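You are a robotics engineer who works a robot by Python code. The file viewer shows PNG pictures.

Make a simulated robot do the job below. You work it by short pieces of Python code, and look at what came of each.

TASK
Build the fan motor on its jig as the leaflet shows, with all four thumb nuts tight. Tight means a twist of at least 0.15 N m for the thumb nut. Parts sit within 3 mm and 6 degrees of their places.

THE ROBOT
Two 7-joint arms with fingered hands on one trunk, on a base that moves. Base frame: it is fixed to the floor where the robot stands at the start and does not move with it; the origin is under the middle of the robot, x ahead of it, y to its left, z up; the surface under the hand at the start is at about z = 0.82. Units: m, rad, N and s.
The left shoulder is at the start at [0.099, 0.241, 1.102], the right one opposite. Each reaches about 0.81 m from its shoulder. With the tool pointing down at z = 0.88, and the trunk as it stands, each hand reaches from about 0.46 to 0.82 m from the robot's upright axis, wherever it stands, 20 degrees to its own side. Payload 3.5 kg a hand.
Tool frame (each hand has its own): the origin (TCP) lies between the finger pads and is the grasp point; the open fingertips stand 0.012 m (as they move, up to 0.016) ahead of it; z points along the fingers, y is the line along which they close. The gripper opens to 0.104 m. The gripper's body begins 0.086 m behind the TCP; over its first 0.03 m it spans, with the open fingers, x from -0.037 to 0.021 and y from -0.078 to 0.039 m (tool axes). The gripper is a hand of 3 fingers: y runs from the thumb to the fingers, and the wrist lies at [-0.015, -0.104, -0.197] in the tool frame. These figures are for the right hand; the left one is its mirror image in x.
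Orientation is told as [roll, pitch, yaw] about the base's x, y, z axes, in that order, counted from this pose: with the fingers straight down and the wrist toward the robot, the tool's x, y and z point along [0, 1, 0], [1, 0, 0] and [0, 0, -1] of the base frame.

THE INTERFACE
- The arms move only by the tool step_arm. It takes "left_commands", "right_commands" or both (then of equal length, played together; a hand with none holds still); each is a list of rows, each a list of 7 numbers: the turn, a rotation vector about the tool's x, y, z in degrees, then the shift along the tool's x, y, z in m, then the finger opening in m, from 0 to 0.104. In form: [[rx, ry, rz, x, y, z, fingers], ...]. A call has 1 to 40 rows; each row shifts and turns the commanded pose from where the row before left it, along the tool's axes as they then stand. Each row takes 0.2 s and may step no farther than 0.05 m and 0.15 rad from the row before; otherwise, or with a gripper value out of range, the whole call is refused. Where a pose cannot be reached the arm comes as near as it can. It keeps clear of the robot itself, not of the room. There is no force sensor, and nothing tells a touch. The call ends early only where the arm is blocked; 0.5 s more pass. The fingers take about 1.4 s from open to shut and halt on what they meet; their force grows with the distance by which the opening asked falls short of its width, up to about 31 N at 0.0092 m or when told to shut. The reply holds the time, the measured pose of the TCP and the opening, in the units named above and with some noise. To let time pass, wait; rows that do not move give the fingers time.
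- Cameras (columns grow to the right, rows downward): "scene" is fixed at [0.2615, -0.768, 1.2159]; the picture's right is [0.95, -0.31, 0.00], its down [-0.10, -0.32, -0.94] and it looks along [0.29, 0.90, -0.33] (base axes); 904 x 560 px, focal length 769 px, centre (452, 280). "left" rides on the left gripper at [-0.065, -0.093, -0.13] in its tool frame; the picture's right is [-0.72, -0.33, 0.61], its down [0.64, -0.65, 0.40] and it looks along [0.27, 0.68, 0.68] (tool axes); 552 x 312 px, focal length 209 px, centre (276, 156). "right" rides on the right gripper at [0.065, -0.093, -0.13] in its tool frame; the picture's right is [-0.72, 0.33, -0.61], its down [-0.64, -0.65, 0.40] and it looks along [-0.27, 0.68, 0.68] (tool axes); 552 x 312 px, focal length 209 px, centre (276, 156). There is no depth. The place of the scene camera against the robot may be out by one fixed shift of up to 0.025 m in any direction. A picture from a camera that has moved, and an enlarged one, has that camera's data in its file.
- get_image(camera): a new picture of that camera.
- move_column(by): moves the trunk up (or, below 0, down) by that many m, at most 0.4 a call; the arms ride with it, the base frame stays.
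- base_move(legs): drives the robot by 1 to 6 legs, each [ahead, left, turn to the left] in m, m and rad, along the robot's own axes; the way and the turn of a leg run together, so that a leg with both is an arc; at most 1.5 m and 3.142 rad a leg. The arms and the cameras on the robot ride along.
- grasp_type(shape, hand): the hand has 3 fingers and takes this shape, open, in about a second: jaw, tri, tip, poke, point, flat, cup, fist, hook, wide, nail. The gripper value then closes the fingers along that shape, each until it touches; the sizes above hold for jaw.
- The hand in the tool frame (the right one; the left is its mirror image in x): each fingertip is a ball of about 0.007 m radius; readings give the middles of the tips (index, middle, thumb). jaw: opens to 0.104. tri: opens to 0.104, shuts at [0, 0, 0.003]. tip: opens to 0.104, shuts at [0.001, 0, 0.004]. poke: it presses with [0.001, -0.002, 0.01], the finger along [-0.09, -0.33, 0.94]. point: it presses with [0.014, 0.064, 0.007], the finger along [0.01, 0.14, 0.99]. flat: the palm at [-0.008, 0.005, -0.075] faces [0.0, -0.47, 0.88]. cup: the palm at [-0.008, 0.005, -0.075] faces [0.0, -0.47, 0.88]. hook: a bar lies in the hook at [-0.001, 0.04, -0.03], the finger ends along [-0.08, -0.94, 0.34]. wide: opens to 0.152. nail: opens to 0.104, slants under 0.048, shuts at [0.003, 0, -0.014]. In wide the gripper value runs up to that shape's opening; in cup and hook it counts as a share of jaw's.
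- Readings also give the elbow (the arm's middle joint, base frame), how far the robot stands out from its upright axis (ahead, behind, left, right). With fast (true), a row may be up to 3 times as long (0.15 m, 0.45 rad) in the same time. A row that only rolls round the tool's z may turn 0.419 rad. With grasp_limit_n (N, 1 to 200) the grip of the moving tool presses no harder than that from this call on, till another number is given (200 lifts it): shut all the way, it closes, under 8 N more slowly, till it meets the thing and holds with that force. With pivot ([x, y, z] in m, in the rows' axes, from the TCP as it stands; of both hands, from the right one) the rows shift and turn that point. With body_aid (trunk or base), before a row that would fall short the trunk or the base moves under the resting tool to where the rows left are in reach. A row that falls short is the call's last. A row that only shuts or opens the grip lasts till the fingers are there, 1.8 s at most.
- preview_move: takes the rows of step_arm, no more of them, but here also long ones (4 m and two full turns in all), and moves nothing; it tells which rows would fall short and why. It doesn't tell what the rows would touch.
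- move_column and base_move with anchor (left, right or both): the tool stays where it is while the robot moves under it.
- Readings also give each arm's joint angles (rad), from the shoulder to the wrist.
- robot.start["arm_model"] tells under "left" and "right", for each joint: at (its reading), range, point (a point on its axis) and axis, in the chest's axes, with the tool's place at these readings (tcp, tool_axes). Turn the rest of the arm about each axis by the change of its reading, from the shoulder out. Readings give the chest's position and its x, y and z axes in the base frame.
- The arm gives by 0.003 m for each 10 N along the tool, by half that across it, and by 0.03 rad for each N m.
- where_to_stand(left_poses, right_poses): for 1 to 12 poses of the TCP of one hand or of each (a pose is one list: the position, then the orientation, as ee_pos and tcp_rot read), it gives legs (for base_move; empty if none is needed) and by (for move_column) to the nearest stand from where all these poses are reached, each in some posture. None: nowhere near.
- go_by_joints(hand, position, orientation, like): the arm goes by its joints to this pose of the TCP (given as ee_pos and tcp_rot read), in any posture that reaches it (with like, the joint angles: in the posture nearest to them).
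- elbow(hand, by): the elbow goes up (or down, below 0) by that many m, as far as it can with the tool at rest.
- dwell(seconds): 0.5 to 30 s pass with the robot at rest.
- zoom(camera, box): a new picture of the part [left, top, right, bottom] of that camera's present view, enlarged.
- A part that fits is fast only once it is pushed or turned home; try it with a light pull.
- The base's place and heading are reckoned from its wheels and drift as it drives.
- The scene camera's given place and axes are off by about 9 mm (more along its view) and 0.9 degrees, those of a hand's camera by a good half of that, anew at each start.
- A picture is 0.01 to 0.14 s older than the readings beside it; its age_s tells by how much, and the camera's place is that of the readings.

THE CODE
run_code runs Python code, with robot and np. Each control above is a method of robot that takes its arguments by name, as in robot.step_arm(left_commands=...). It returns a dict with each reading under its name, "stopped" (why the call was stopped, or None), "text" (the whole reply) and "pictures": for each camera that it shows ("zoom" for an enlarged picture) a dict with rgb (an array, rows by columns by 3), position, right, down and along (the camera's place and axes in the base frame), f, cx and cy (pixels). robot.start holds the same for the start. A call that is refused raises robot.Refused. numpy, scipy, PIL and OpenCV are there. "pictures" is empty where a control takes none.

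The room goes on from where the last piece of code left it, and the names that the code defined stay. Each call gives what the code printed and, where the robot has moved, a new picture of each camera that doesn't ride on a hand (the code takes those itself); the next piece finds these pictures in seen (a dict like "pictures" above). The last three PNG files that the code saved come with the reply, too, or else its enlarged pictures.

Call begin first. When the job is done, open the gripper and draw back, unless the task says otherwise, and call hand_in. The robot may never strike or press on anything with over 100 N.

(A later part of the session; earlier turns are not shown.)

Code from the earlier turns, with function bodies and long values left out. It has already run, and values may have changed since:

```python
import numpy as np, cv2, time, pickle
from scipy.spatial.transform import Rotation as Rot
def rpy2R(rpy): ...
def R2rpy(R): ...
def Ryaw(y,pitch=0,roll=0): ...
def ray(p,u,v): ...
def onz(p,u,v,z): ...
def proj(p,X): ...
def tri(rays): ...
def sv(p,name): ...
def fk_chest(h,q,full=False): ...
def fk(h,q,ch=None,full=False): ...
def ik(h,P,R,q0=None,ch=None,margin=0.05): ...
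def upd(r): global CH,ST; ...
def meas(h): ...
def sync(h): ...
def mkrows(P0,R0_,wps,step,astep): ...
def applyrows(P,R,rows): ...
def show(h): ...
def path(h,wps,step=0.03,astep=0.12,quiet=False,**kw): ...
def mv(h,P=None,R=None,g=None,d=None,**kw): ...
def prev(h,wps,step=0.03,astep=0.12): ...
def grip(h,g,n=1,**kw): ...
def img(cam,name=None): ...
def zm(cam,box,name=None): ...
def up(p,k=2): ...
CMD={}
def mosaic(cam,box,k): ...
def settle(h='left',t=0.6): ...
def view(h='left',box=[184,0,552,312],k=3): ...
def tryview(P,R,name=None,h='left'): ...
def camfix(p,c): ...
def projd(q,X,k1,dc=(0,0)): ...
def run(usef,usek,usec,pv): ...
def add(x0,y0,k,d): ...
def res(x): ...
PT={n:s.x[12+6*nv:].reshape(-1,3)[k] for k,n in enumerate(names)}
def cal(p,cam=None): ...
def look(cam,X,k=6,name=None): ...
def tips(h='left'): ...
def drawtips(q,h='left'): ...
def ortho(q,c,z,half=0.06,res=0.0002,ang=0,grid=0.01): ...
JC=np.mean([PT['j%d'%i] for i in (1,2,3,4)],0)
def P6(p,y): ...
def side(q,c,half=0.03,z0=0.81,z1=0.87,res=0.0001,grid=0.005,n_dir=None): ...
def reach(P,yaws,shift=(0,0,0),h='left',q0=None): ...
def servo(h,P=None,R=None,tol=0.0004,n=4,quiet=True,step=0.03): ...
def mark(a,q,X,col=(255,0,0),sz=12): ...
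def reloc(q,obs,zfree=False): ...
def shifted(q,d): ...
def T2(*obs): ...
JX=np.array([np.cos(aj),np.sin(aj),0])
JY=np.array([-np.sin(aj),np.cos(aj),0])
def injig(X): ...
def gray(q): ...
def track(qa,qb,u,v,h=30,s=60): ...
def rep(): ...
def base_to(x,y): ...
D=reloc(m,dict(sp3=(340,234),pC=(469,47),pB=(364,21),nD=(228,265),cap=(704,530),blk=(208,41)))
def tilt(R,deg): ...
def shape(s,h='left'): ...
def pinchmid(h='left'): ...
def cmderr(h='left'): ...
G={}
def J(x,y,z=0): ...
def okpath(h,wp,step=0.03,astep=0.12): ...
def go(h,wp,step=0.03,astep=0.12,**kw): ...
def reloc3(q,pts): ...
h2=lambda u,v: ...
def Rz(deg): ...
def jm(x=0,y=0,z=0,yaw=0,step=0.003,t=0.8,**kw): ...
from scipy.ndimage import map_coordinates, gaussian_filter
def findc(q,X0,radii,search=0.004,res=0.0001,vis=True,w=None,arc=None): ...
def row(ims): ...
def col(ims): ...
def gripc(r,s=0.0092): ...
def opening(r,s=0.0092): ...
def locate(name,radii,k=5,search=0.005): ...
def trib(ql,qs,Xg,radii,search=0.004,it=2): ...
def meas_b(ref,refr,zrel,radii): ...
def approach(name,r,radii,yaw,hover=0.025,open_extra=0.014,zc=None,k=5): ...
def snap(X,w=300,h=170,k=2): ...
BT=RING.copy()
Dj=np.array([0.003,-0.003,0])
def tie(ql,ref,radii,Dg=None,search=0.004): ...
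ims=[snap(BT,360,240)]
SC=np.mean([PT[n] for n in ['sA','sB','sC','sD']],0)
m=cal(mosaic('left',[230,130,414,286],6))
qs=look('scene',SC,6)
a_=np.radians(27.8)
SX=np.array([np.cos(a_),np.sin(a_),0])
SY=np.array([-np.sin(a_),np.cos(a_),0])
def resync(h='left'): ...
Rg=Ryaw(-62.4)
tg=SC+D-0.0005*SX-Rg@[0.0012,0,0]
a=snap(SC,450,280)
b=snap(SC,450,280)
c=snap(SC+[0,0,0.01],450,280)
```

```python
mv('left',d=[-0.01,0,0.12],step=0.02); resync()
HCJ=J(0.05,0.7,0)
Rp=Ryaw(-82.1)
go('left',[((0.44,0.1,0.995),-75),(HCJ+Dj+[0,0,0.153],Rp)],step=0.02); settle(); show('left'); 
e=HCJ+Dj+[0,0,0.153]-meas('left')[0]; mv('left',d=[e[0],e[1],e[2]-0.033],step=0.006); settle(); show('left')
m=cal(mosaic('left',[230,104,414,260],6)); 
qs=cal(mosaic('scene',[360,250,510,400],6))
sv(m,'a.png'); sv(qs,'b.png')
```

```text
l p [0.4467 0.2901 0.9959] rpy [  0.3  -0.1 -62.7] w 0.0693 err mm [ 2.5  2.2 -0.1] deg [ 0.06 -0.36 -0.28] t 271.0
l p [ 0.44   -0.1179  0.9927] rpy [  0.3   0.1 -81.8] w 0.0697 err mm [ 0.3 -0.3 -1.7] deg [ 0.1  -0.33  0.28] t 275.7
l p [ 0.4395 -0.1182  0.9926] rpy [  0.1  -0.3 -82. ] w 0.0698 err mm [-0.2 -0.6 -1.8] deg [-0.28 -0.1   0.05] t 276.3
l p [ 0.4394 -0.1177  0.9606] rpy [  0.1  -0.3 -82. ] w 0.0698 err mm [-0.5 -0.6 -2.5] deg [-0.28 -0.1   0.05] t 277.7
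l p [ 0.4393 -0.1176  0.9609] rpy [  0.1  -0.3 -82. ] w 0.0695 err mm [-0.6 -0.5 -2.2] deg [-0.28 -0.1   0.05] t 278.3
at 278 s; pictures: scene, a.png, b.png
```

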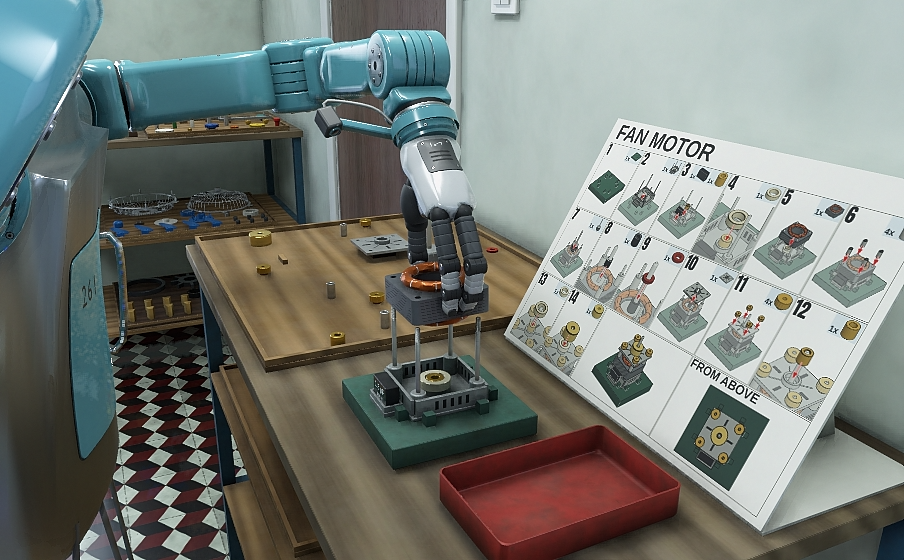

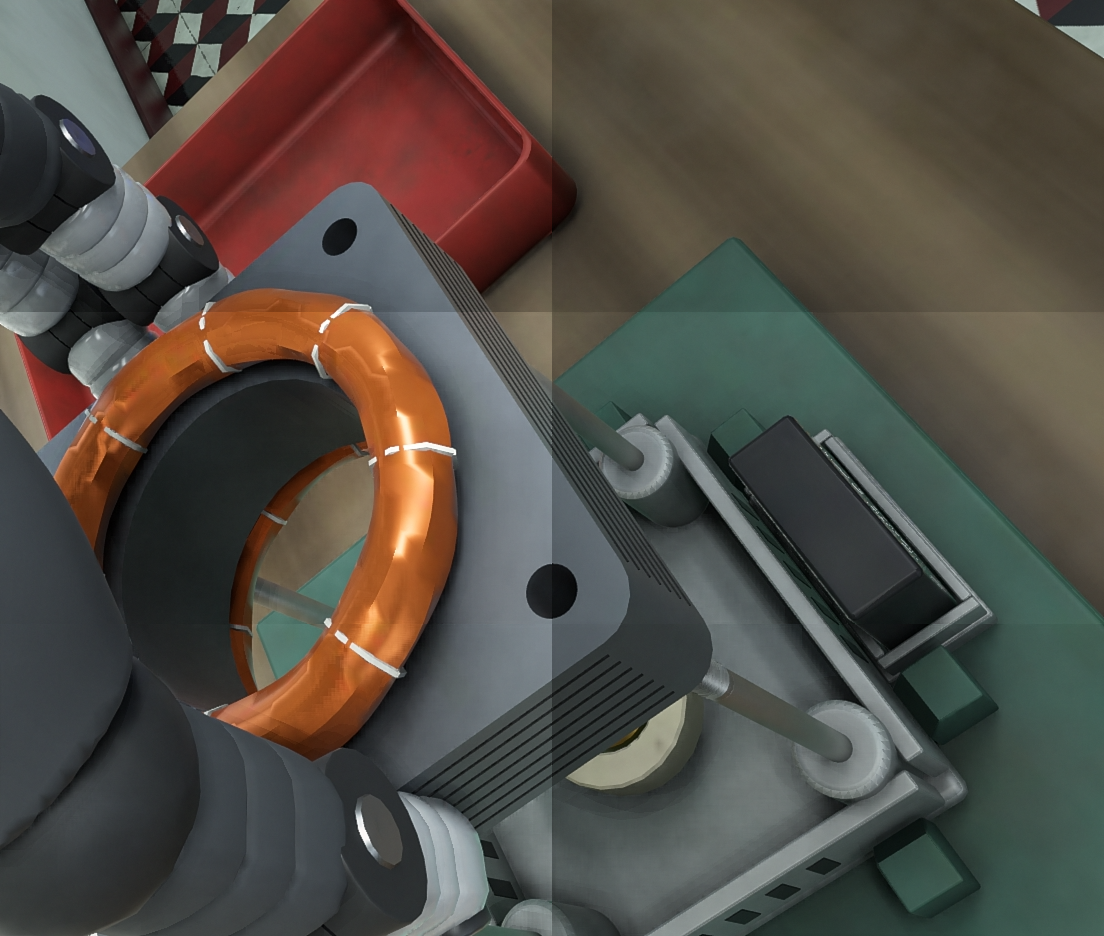

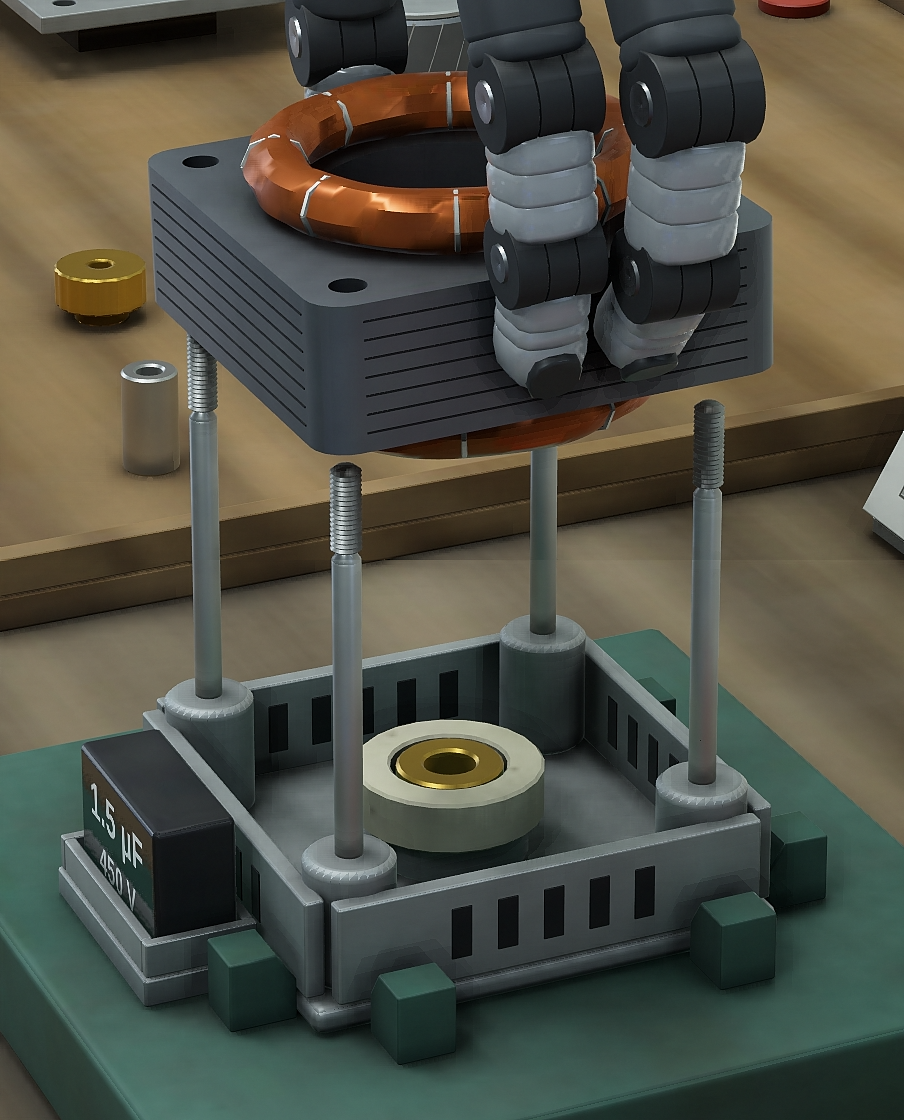

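```python
def latoff(q,Xref,uv_part,uv_ref):
    """sideways offset (m, + to the picture's right) of a point from a vertical line; and the sideways direction"""
    o,d1=ray(q,uv_part[0]+.5,uv_part[1]+.5); _,d2=ray(q,uv_ref[0]+.5,uv_ref[1]+.5)
    a1=np.arctan2(d1[1],d1[0]); a2=np.arctan2(d2[1],d2[0]); L=np.linalg.norm(np.array(Xref[:2])-o[:2])
    return -(a1-a2)*L,np.array([np.sin(a2),-np.cos(a2)])
def solve2(l1,l2): return np.linalg.solve(np.array([l1[1],l2[1]]),[l1[0],l2[0]])
for n,X,h,s_up,s_lo,hs,ss_up,ss_lo in [('A',G['tA'],(552,590),(712,679),(836,748),(201,161),(203,412),(208,693)),('B',G['tB'],(339,236),(556,402),(630,458),(347,286),(346,466),(349,853))]:
    l1=latoff(m,X+Dj,h,s_up); l1b=latoff(m,X+Dj,h,s_lo); l2=latoff(qs,X,hs,ss_up); l2b=latoff(qs,X,hs,ss_lo)
    o=solve2(l1,l2); ob=solve2(l1b,l2b)
    print(n,np.round([l1[0]*1e3,l1b[0]*1e3,l2[0]*1e3,l2b[0]*1e3],2),'jig frame',np.round([o@JX[:2]*1e3,o@JY[:2]*1e3],2),np.round([ob@JX[:2]*1e3,ob@JY[:2]*1e3],2))
    oo,d=ray(qs,hs[0]+.5,hs[1]+.5); Xh=np.r_[X[:2]+o,0]; t=np.linalg.norm(Xh[:2]-oo[:2])/np.linalg.norm(d[:2]); print(' z',oo[2]+t*d[2])
sv(col([side(qs,J(0,0.7-39),0.05,0.925,0.975,0.0001,n_dir=JY[:2]),side(qs,J(-39,0.7),0.05,0.925,0.975,0.0001,n_dir=JX[:2])]),'a.png')
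```

```text
A [0.35 0.76 0.55 0.73] jig frame [ 0.19 -1.08] [ 0.11 -1.79]
 z 0.9645064309579771
B [0.2  0.19 0.43 0.58] jig frame [ 0.06 -0.98] [ 0.13 -1.22]
 z 0.9644878433941343
at 278 s; pictures: a.png
```

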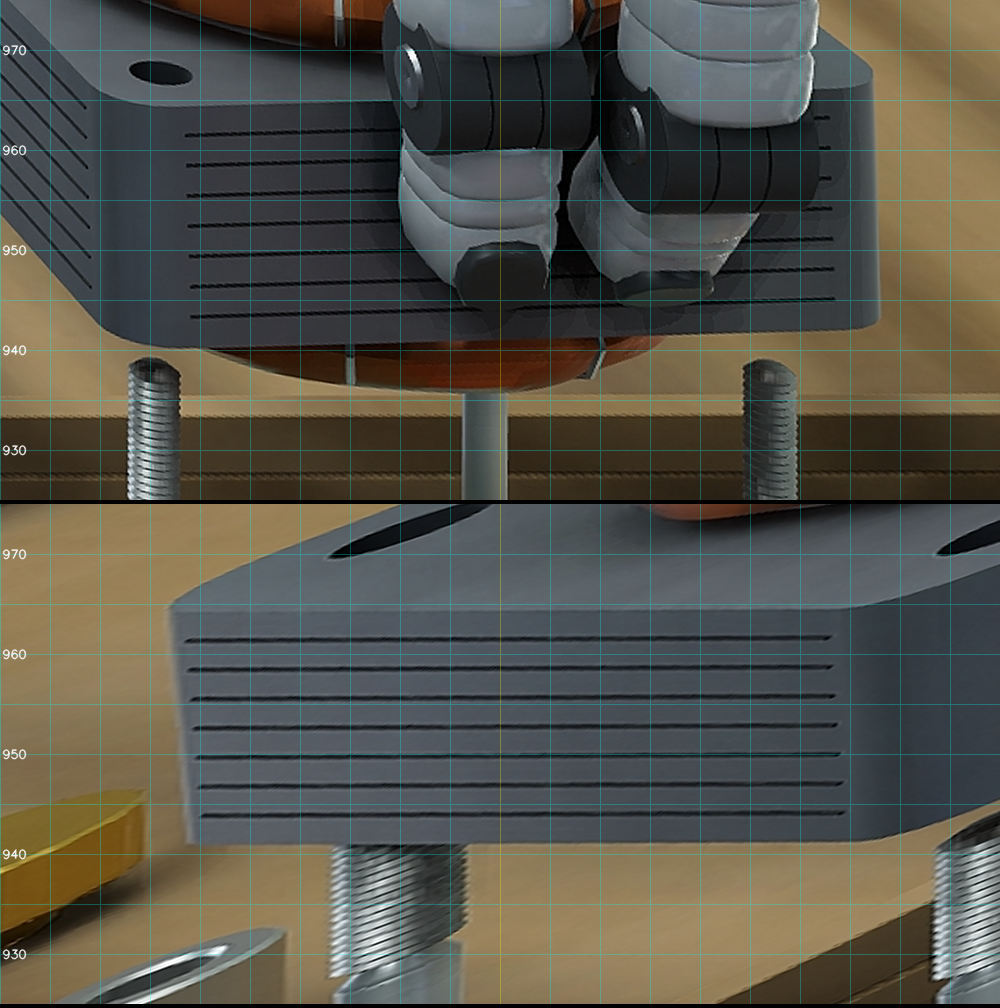

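```python
def rotj(ax,deg): return Rot.from_rotvec(np.array(ax)*np.radians(deg)).as_matrix()
mv('left',d=(-0.3*JX+1.1*JY+[0,0,-4])/1000,R=rotj(JY,1.6)@CMD['left'][1],step=0.002); settle(t=0.8)
def vline(q,X,zs,w,search=0.003,res=0.00005):
    """sideways place (m) of the middle of a vertical rod of width w, between heights zs, in the plane through X"""
    o=side(q,X,w/2+search+0.001,zs[0],zs[1],res,None).astype(np.float32)
    g=np.sqrt((np.gradient(gaussian_filter(o,(2,1.5,0)),axis=1)**2).sum(2)); pr=np.sqrt(g).mean(0)
    n=len(pr); c=np.arange(n); best=None
    for ww in np.arange(w-0.0003,w+0.00031,0.00005):
        h=ww/2/res; sc=np.interp(c-h,c,pr,0,0)+np.interp(c+h,c,pr,0,0); i=sc.argmax()
        if best is None or sc[i]>best[0]: best=(sc[i],i,h)
    _,i,h=best; a=o.astype(np.uint8).copy()
    for x in (i-h,i+h): a[::4,int(round(x))]=(255,0,0)
    return (i+0.5-n/2)*res,a
def latdir(q,X):
    d=np.array(X[:2])-q['position'][:2]; d/=np.linalg.norm(d); return np.array([d[1],-d[0]])
def latof(q,X,Xp):
    """sideways place of point Xp in the plane through X"""
    d=np.array(X[:2])-q['position'][:2]; L=np.linalg.norm(d); d/=L; e=np.array(Xp[:2])-q['position'][:2]
    return (e@latdir(q,X))/(e@d)*L
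def holes_vs_studs(ztop,rh,studs,zs_l,zs_s):
    m=cal(mosaic('left',[230,104,414,260],6)); qs=look('scene',J(0,0,(ztop-JC[2])*1000-20),6); out=[];ims=[]
    for n in studs:
        X=G['t'+n].copy(); X[2]=ztop; ls=[]
        for q,Xq,zs in ((m,X+Dj,zs_l),(qs,X,zs_s)):
            Xh,a=findc(q,Xq,[rh],0.004); s,b=vline(q,Xq,zs,0.0048)
            ls.append((latof(q,Xq,Xh)-s,latdir(q,Xq))); ims+=[a,b]
        o=solve2(*ls); oj=np.array([o@JX[:2],o@JY[:2]])*1e3; out.append(oj)
        oo,d=ray(qs,*proj(qs,Xh)); t=np.linalg.norm(X[:2]+o-oo[:2])/np.linalg.norm(d[:2])
        print(n,'lat',np.round([ls[0][0]*1e3,ls[1][0]*1e3],2),'jig mm',np.round(oj,2),'z',round(oo[2]+t*d[2],4))
    return out,row(ims),qs
o,a,qs=holes_vs_studs(0.961,0.003,'AB',(0.895,0.905),(0.905,0.918))
sv(col([a,side(qs,J(0,0.7-39),0.05,0.925,0.975,0.0001,n_dir=JY[:2])]),'a.png')
```

```text
l p [ 0.4404 -0.1179  0.9571] rpy [ -1.3  -0.1 -82. ] w 0.0695 err mm [ 0.9 -1.9 -2. ] deg [-0.01 -0.34  0.05] t 279.2
A lat [1.05 0.03] jig mm [-0.48 -1.36] z 0.9618
B lat [-0.1   0.89] jig mm [ 0.43 -1.28] z 0.9619
at 280 s; pictures: scene, a.png
```

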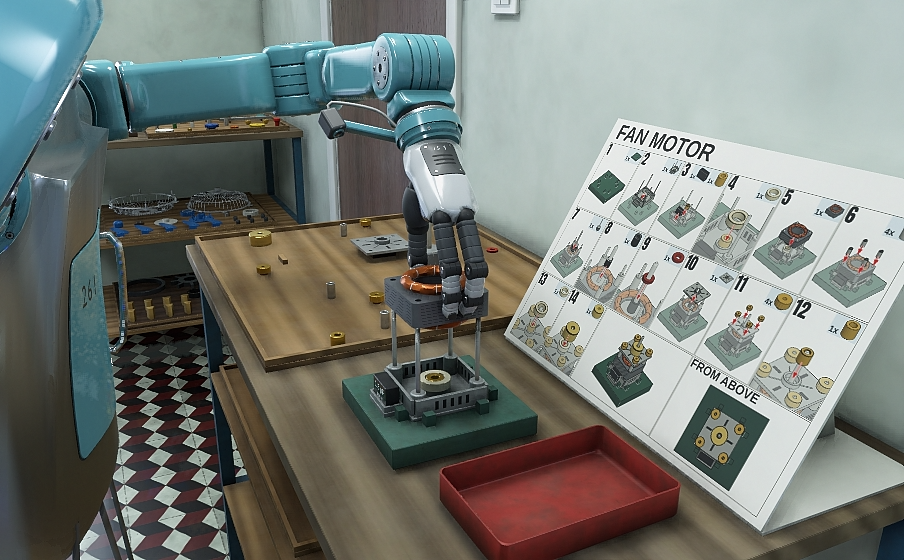

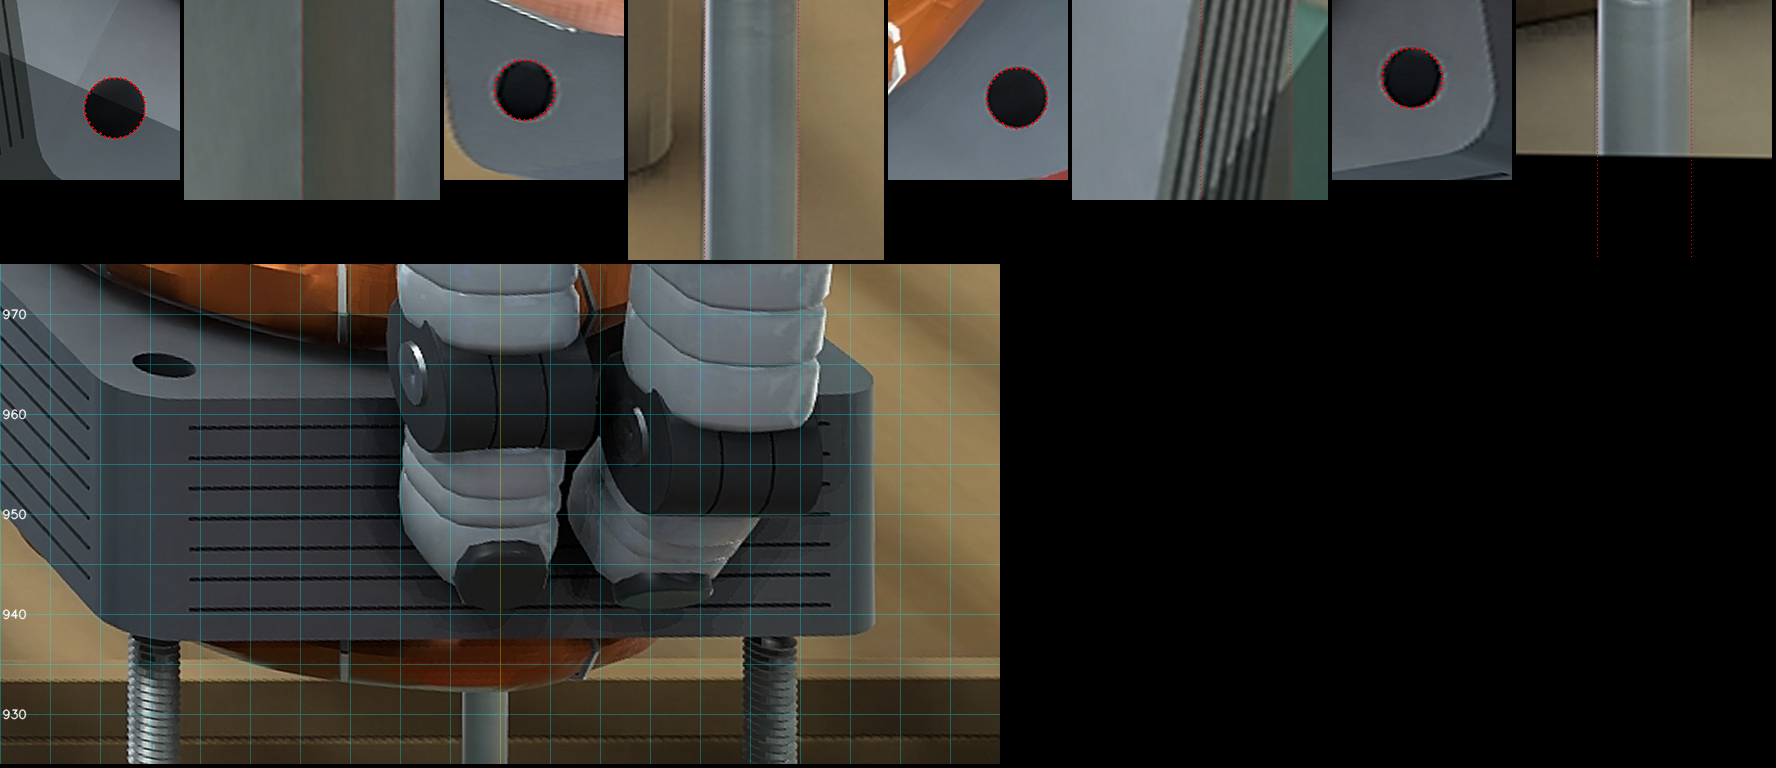

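```python
jm(0,1.3,0)
def holes_vs_studs(ztop,rh,studs,zs_l,zs_s,box=[230,104,414,260]):
    m=cal(mosaic('left',box,6)); qs=cal(mosaic('scene',[360,250,510,400],6)); out=[];ims=[];H={}
    for n in studs:
        X=G['t'+n].copy(); X[2]=ztop; ls=[]
        for q,Xq,zs in ((m,X+Dj,zs_l),(qs,X,zs_s)):
            Xh,a=findc(q,Xq,[rh],0.004); s,b=vline(q,Xq,zs,0.0046)
            ls.append((latof(q,Xq,Xh)-s,latdir(q,Xq))); ims+=[a,b]; H[n,q['cam']]=Xh
        o=solve2(*ls); oj=np.array([o@JX[:2],o@JY[:2]])*1e3; out.append(oj)
        oo,d=ray(qs,*proj(qs,Xh)); t=np.linalg.norm(X[:2]+o-oo[:2])/np.linalg.norm(d[:2])
        print(n,'lat',np.round([ls[0][0]*1e3,ls[1][0]*1e3],2),'jig mm',np.round(oj,2),'z',round(oo[2]+t*d[2],4))
    for c in ('left','scene'):
        d=H[studs[0],c]-H[studs[1],c]; print(c,'heading',round(np.degrees(np.arctan2(d[1],d[0]))-90,2),'len',round(np.linalg.norm(d)*1e3,2))
    return out,row(ims),qs,m
o,a,qs,m=holes_vs_studs(0.9618,0.003,'AB',(0.873,0.883),(0.89,0.915))
d=G['tA']-G['tB']+G['bA']-G['bB']+G['tD']-G['tC']+G['bD']-G['bC']; print('studs heading',np.degrees(np.arctan2(d[1],d[0]))-90)
sv(a,'a.png')
```

```text
l p [ 0.4401 -0.1166  0.9564] rpy [ -1.2  -0.2 -82. ] w 0.0695 err mm [ 0.8 -1.8 -2.7] deg [-0.12 -0.42  0.05] t 280.6
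A lat [ 0.42 -0.38] jig mm [-0.43 -0.07] z 0.9609
B lat [-0.34  0.5 ] jig mm [ 0.42 -0.29] z 0.961
left heading 8.42 len 62.35
scene heading 8.83 len 61.41
studs heading 7.843847330879683
at 281 s; pictures: scene, a.png
```

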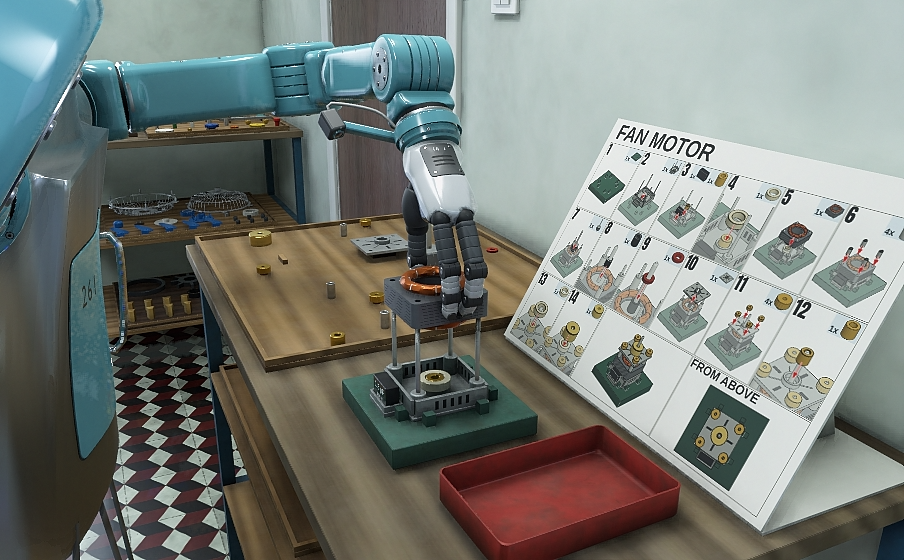

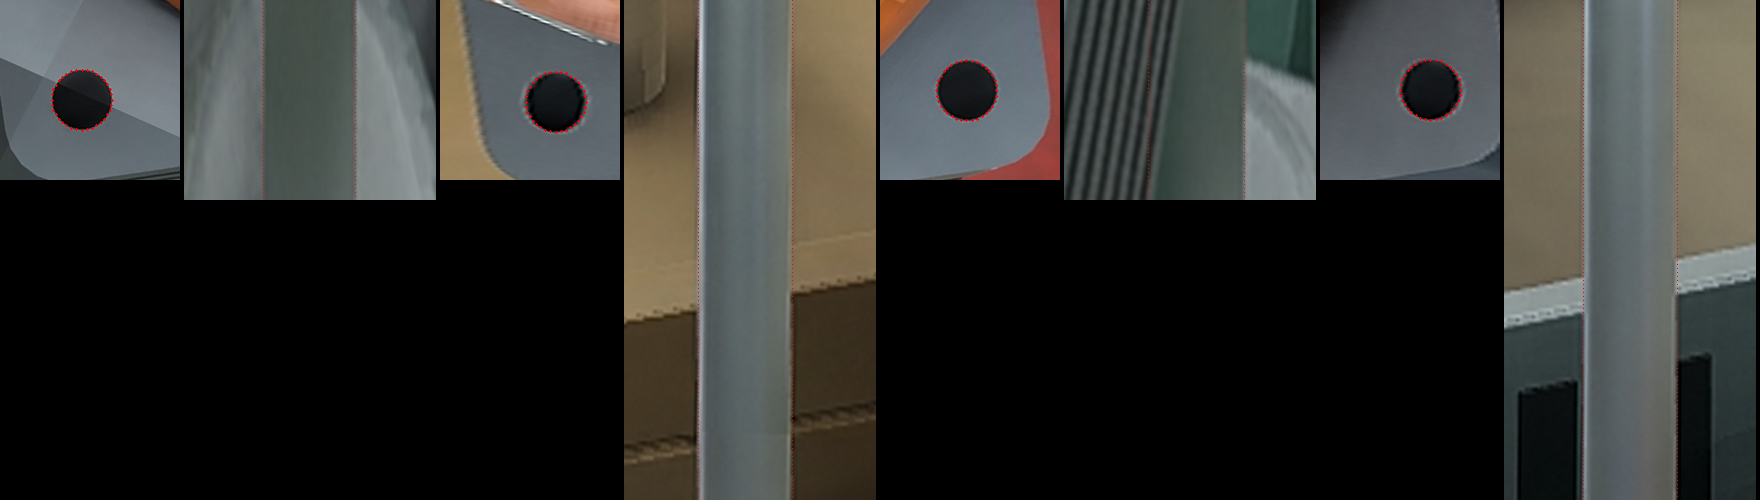

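```python
jm(0,-0.2,0,-0.8)
o,a,qs,m=holes_vs_studs(0.961,0.003,'AB',(0.873,0.883),(0.89,0.915))
if np.abs(o).max()<0.7:
    jm(0,0,-7,step=0.001)
    o,a,qs,m=holes_vs_studs(0.954,0.003,'AB',(0.873,0.883),(0.89,0.915))
sv(col([a,side(qs,J(0,0.7-39),0.05,0.915,0.965,0.0001,n_dir=JY[:2])]),'a.png')
```

```text
l p [ 0.4393 -0.1164  0.9568] rpy [ -1.5   0.1 -83. ] w 0.0695 err mm [-0.  -1.5 -2.3] deg [ 0.07 -0.1  -0.06] t 282.0
A lat [-0.45 -0.25] jig mm [0.07 0.91] z 0.9621
B lat [-0.5  -0.26] jig mm [0.22 1.23] z 0.9618
left heading 7.59 len 62.32
scene heading 7.76 len 62.45
at 283 s; pictures: scene, a.png
```

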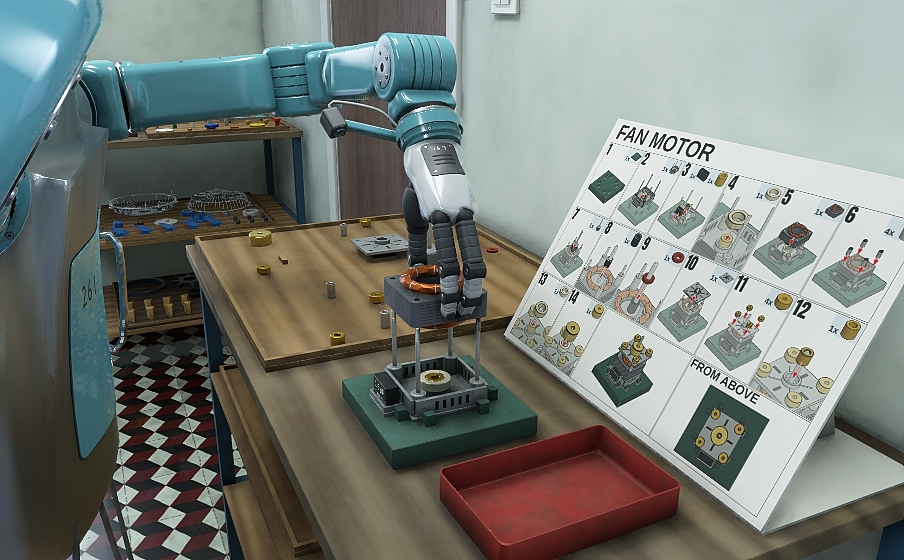

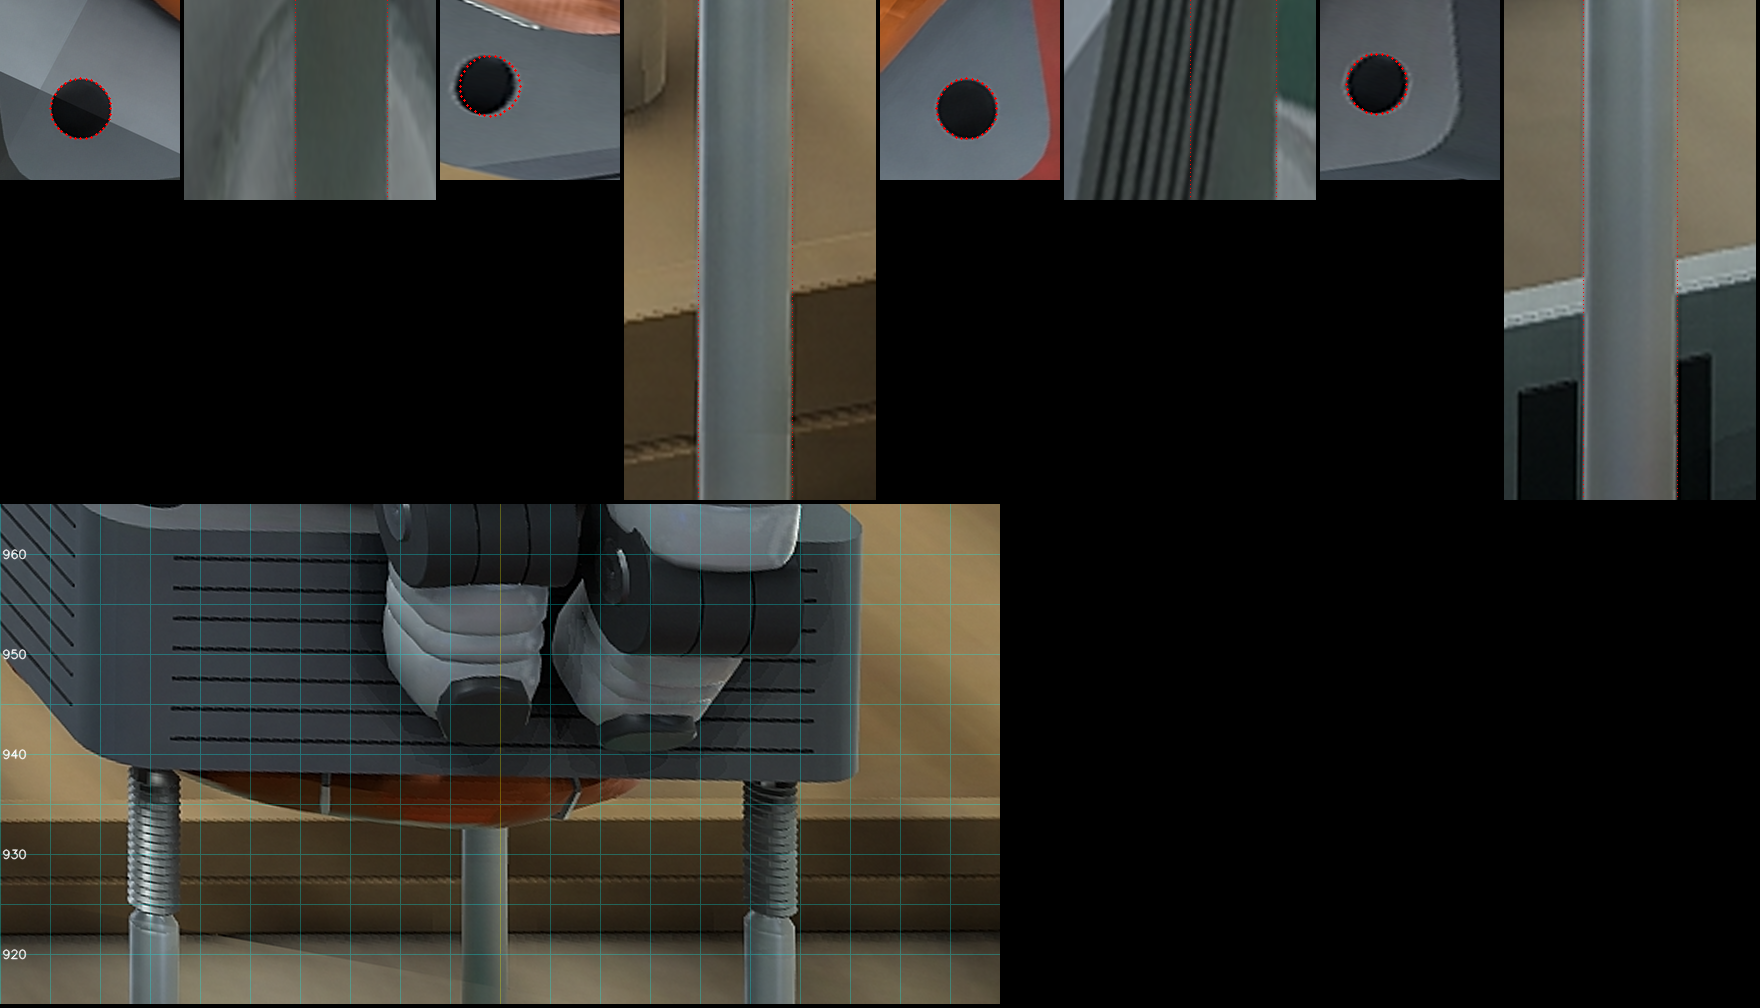

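```python
def darkblob(q,u,v,r=40):
    g=gray(q)[v-r:v+r,u-r:u+r]; w=(g<(g.min()+np.median(g))/2*0.9).astype(np.uint8)
    n,lab,st,ce=cv2.connectedComponentsWithStats(w); k=lab[r,r]
    return np.round(ce[k]+[u-r,v-r],1),st[k,4]
print(darkblob(m,552,590),darkblob(m,339,236),ST['left_fingertips'])
upd(robot.dwell(seconds=3)); show('left')
o,a,qs,m2=holes_vs_studs(0.962,0.003,'AB',(0.873,0.883),(0.89,0.915))
print(darkblob(m2,552,590),darkblob(m2,339,236),ST['left_fingertips'])
sv(col([a,side(qs,J(0,0.7-39),0.05,0.925,0.965,0.0001,n_dir=JY[:2]),side(qs,J(-39,0.7),0.05,0.93,0.965,0.0001,n_dir=JX[:2])]),'a.png')
```

```text
(array([553.3, 580.7]), np.int32(2043)) (array([336. , 233.3]), np.int32(927)) [[-0.0058, 0.042, 0.004], [0.0113, 0.0415, 0.0047], [-0.0015, -0.0448, 0.0031]]
l p [ 0.4395 -0.1163  0.9568] rpy [ -1.5   0.1 -83. ] w 0.0682 err mm [ 0.2 -1.4 -2.3] deg [ 0.07 -0.1  -0.06] t 285.8
A lat [-1.39  0.35] jig mm [0.89 1.37] z 0.9622
B lat [-0.38 -0.35] jig mm [0.11 1.17] z 0.9619
left heading 6.82 len 61.71
scene heading 6.88 len 62.83
(array([548.8, 589.1]), np.int32(2054)) (array([337.1, 236. ]), np.int32(939)) [[-0.0058, 0.042, 0.004], [0.0113, 0.0415, 0.0047], [-0.0002, -0.0443, 0.0032]]
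at 286 s; pictures: scene, a.png
```

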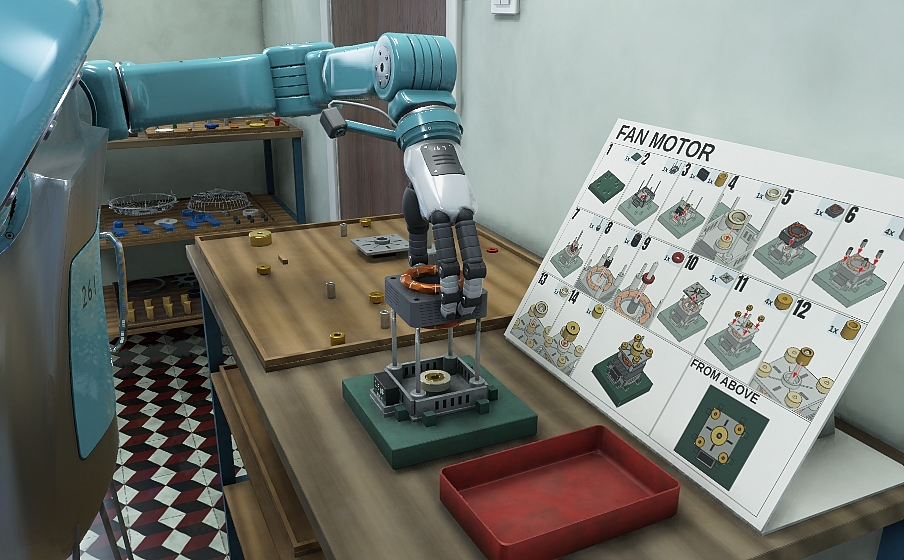

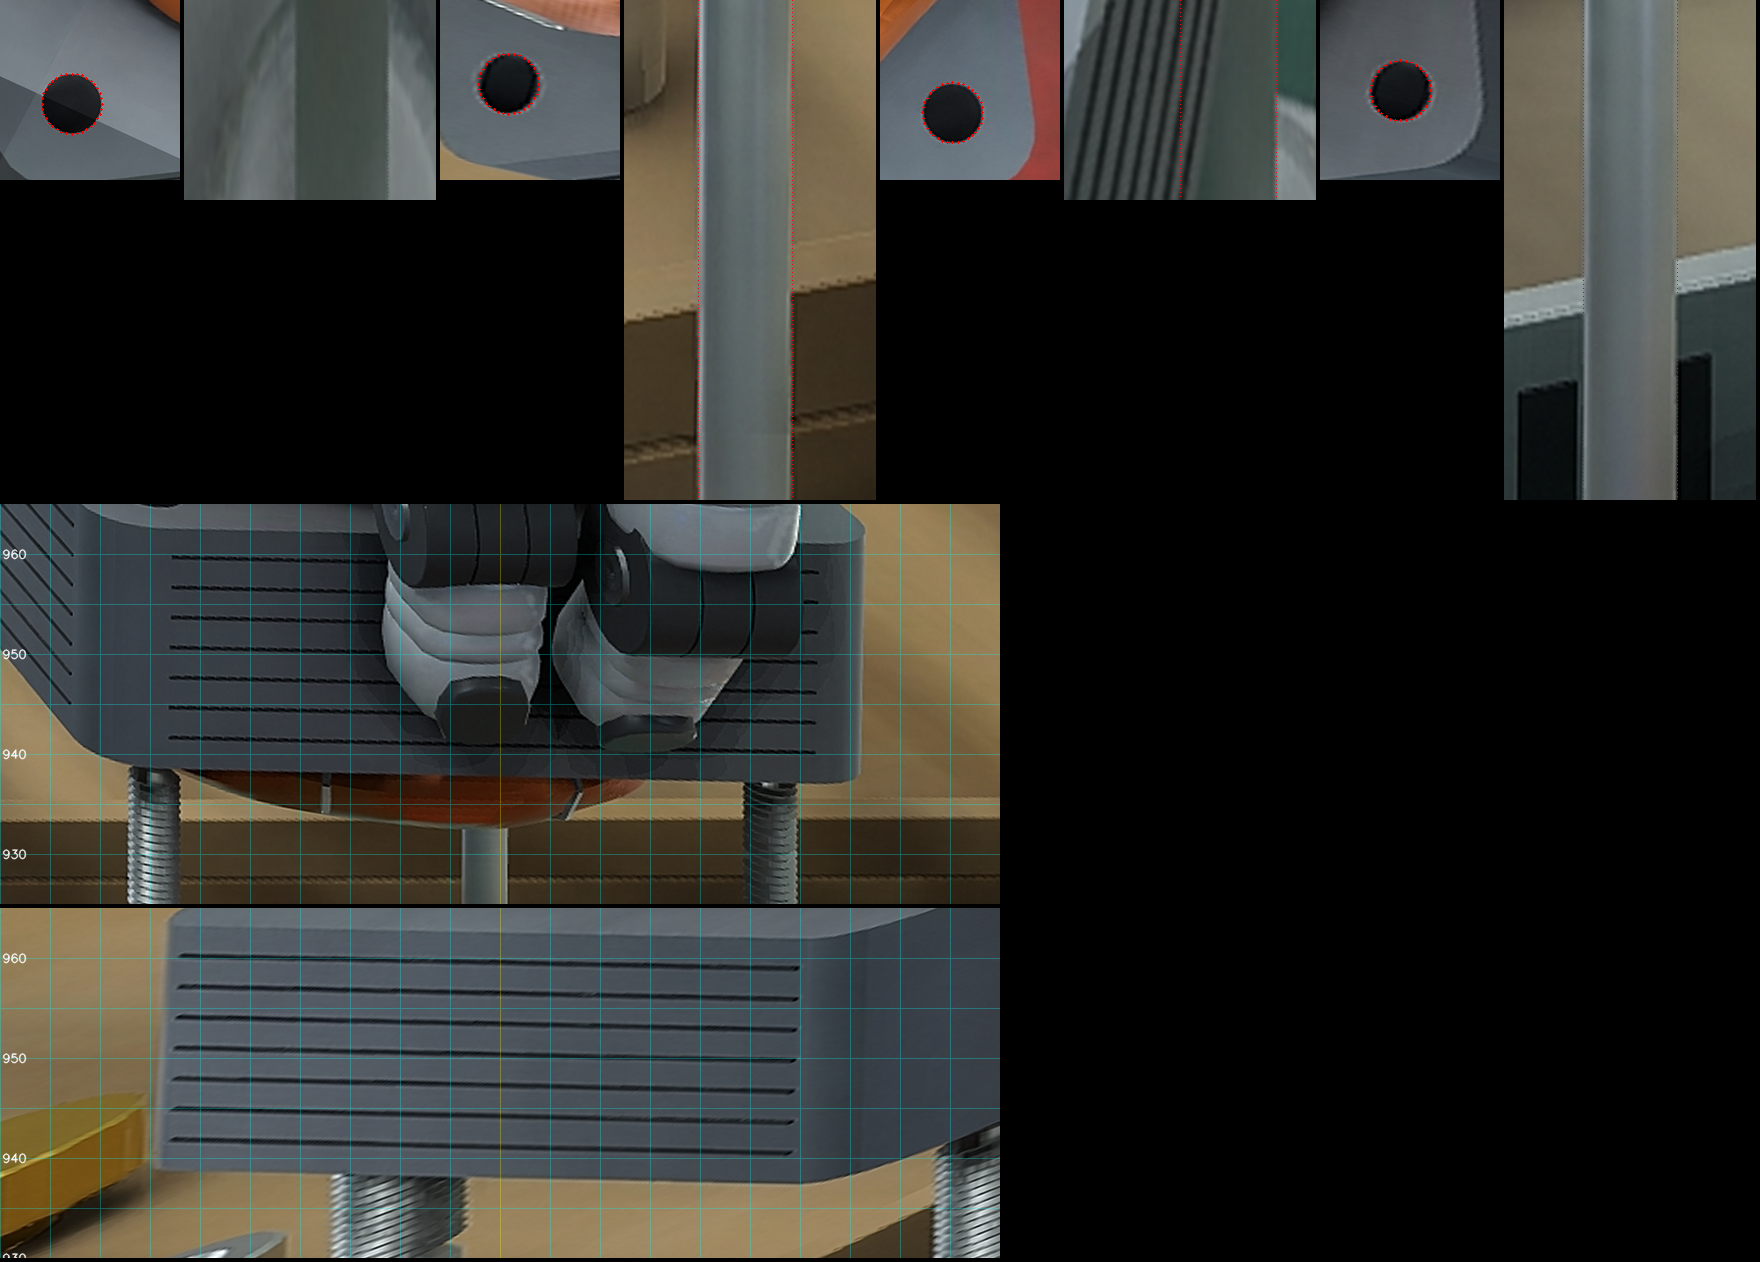

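```python
grip('left',0.0,grasp_limit_n=200)
mv('left',d=(-0.1*JX-1.0*JY)/1000,R=rotj(JY,-0.9)@CMD['left'][1],step=0.002)
for i in range(5):
    settle(t=0.6); print(ST['left_fingertips'])
o,a,qs,m2=holes_vs_studs(0.9615,0.003,'AB',(0.873,0.883),(0.89,0.915))
sv(col([a,side(qs,J(0,0.7-39),0.05,0.925,0.965,0.0001,n_dir=JY[:2])]),'a.png')
```

```text
l p [ 0.4413 -0.118   0.9567] rpy [ -0.5   0.2 -82.8] w 0.0685 err mm [ 1.9 -2.  -2.4] deg [ 0.18 -0.16  0.05] t 286.6
[[-0.0058, 0.042, 0.004], [0.0113, 0.0415, 0.0047], [-0.0002, -0.0443, 0.0032]]
[[-0.0051, 0.0417, 0.0038], [0.0113, 0.0415, 0.0047], [-0.0002, -0.0443, 0.0031]]
[[-0.0051, 0.0417, 0.0038], [0.0113, 0.0415, 0.0047], [-0.0002, -0.0443, 0.0031]]
[[-0.0062, 0.042, 0.004], [0.0113, 0.0415, 0.0047], [-0.0002, -0.0443, 0.0031]]
[[-0.0062, 0.042, 0.004], [0.0113, 0.0415, 0.0047], [-0.0002, -0.0443, 0.0031]]
A lat [ 0.16 -0.  ] jig mm [-0.08 -0.2 ] z 0.9618
B lat [0.15 0.12] jig mm [-0.05 -0.44] z 0.9614
left heading 7.48 len 62.41
scene heading 7.6 len 62.93
at 290 s; pictures: scene, a.png
```

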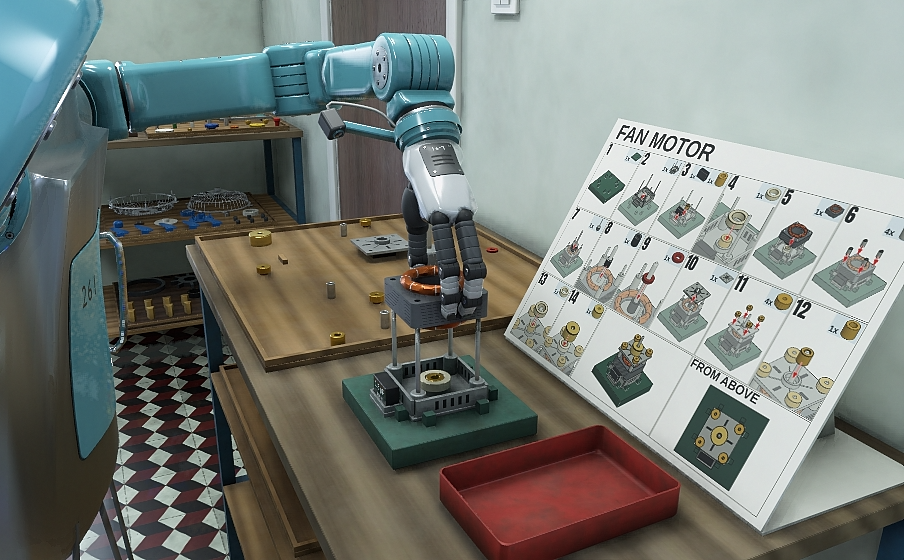

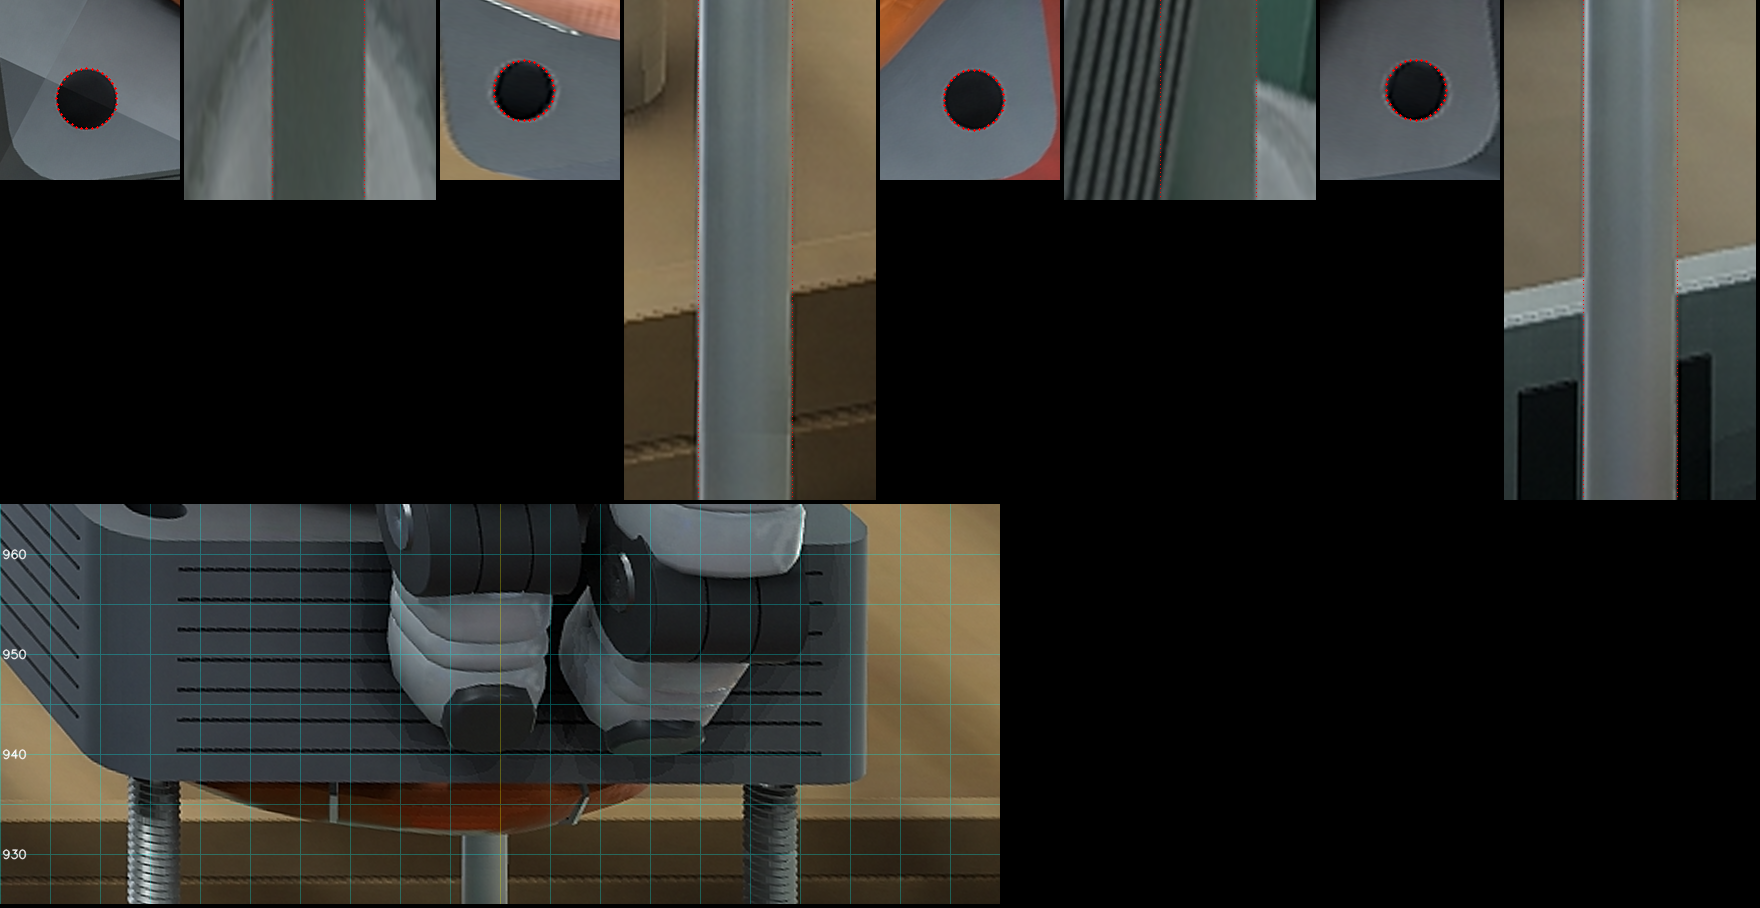

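```python
jm(0,0.2,-7,step=0.001)
o,a,qs,m2=holes_vs_studs(0.9545,0.003,'AB',(0.873,0.883),(0.89,0.91))
print(darkblob(m2,552,590),darkblob(m2,339,236),ST['left_fingertips'])
sv(col([a,side(qs,J(0,0.7-39),0.05,0.92,0.965,0.0001,n_dir=JY[:2])]),'a.png')
```

```text
l p [ 0.4392 -0.1179  0.9487] rpy [ -0.5   0.2 -82.8] w 0.0669 err mm [-0.1 -2.1 -3.4] deg [ 0.18 -0.16  0.05] t 291.5
A lat [-0.77  0.55] jig mm [0.7  0.32] z 0.9545
B lat [ 0.09 -0.14] jig mm [-0.11  0.09] z 0.954
left heading 6.72 len 62.61
scene heading 6.68 len 63.0
(array([549.1, 589.6]), np.int32(2139)) (array([338. , 235.5]), np.int32(937)) [[-0.0062, 0.042, 0.004], [0.0113, 0.0415, 0.0047], [-0.0008, -0.0441, 0.0029]]
at 292 s; pictures: scene, a.png
```

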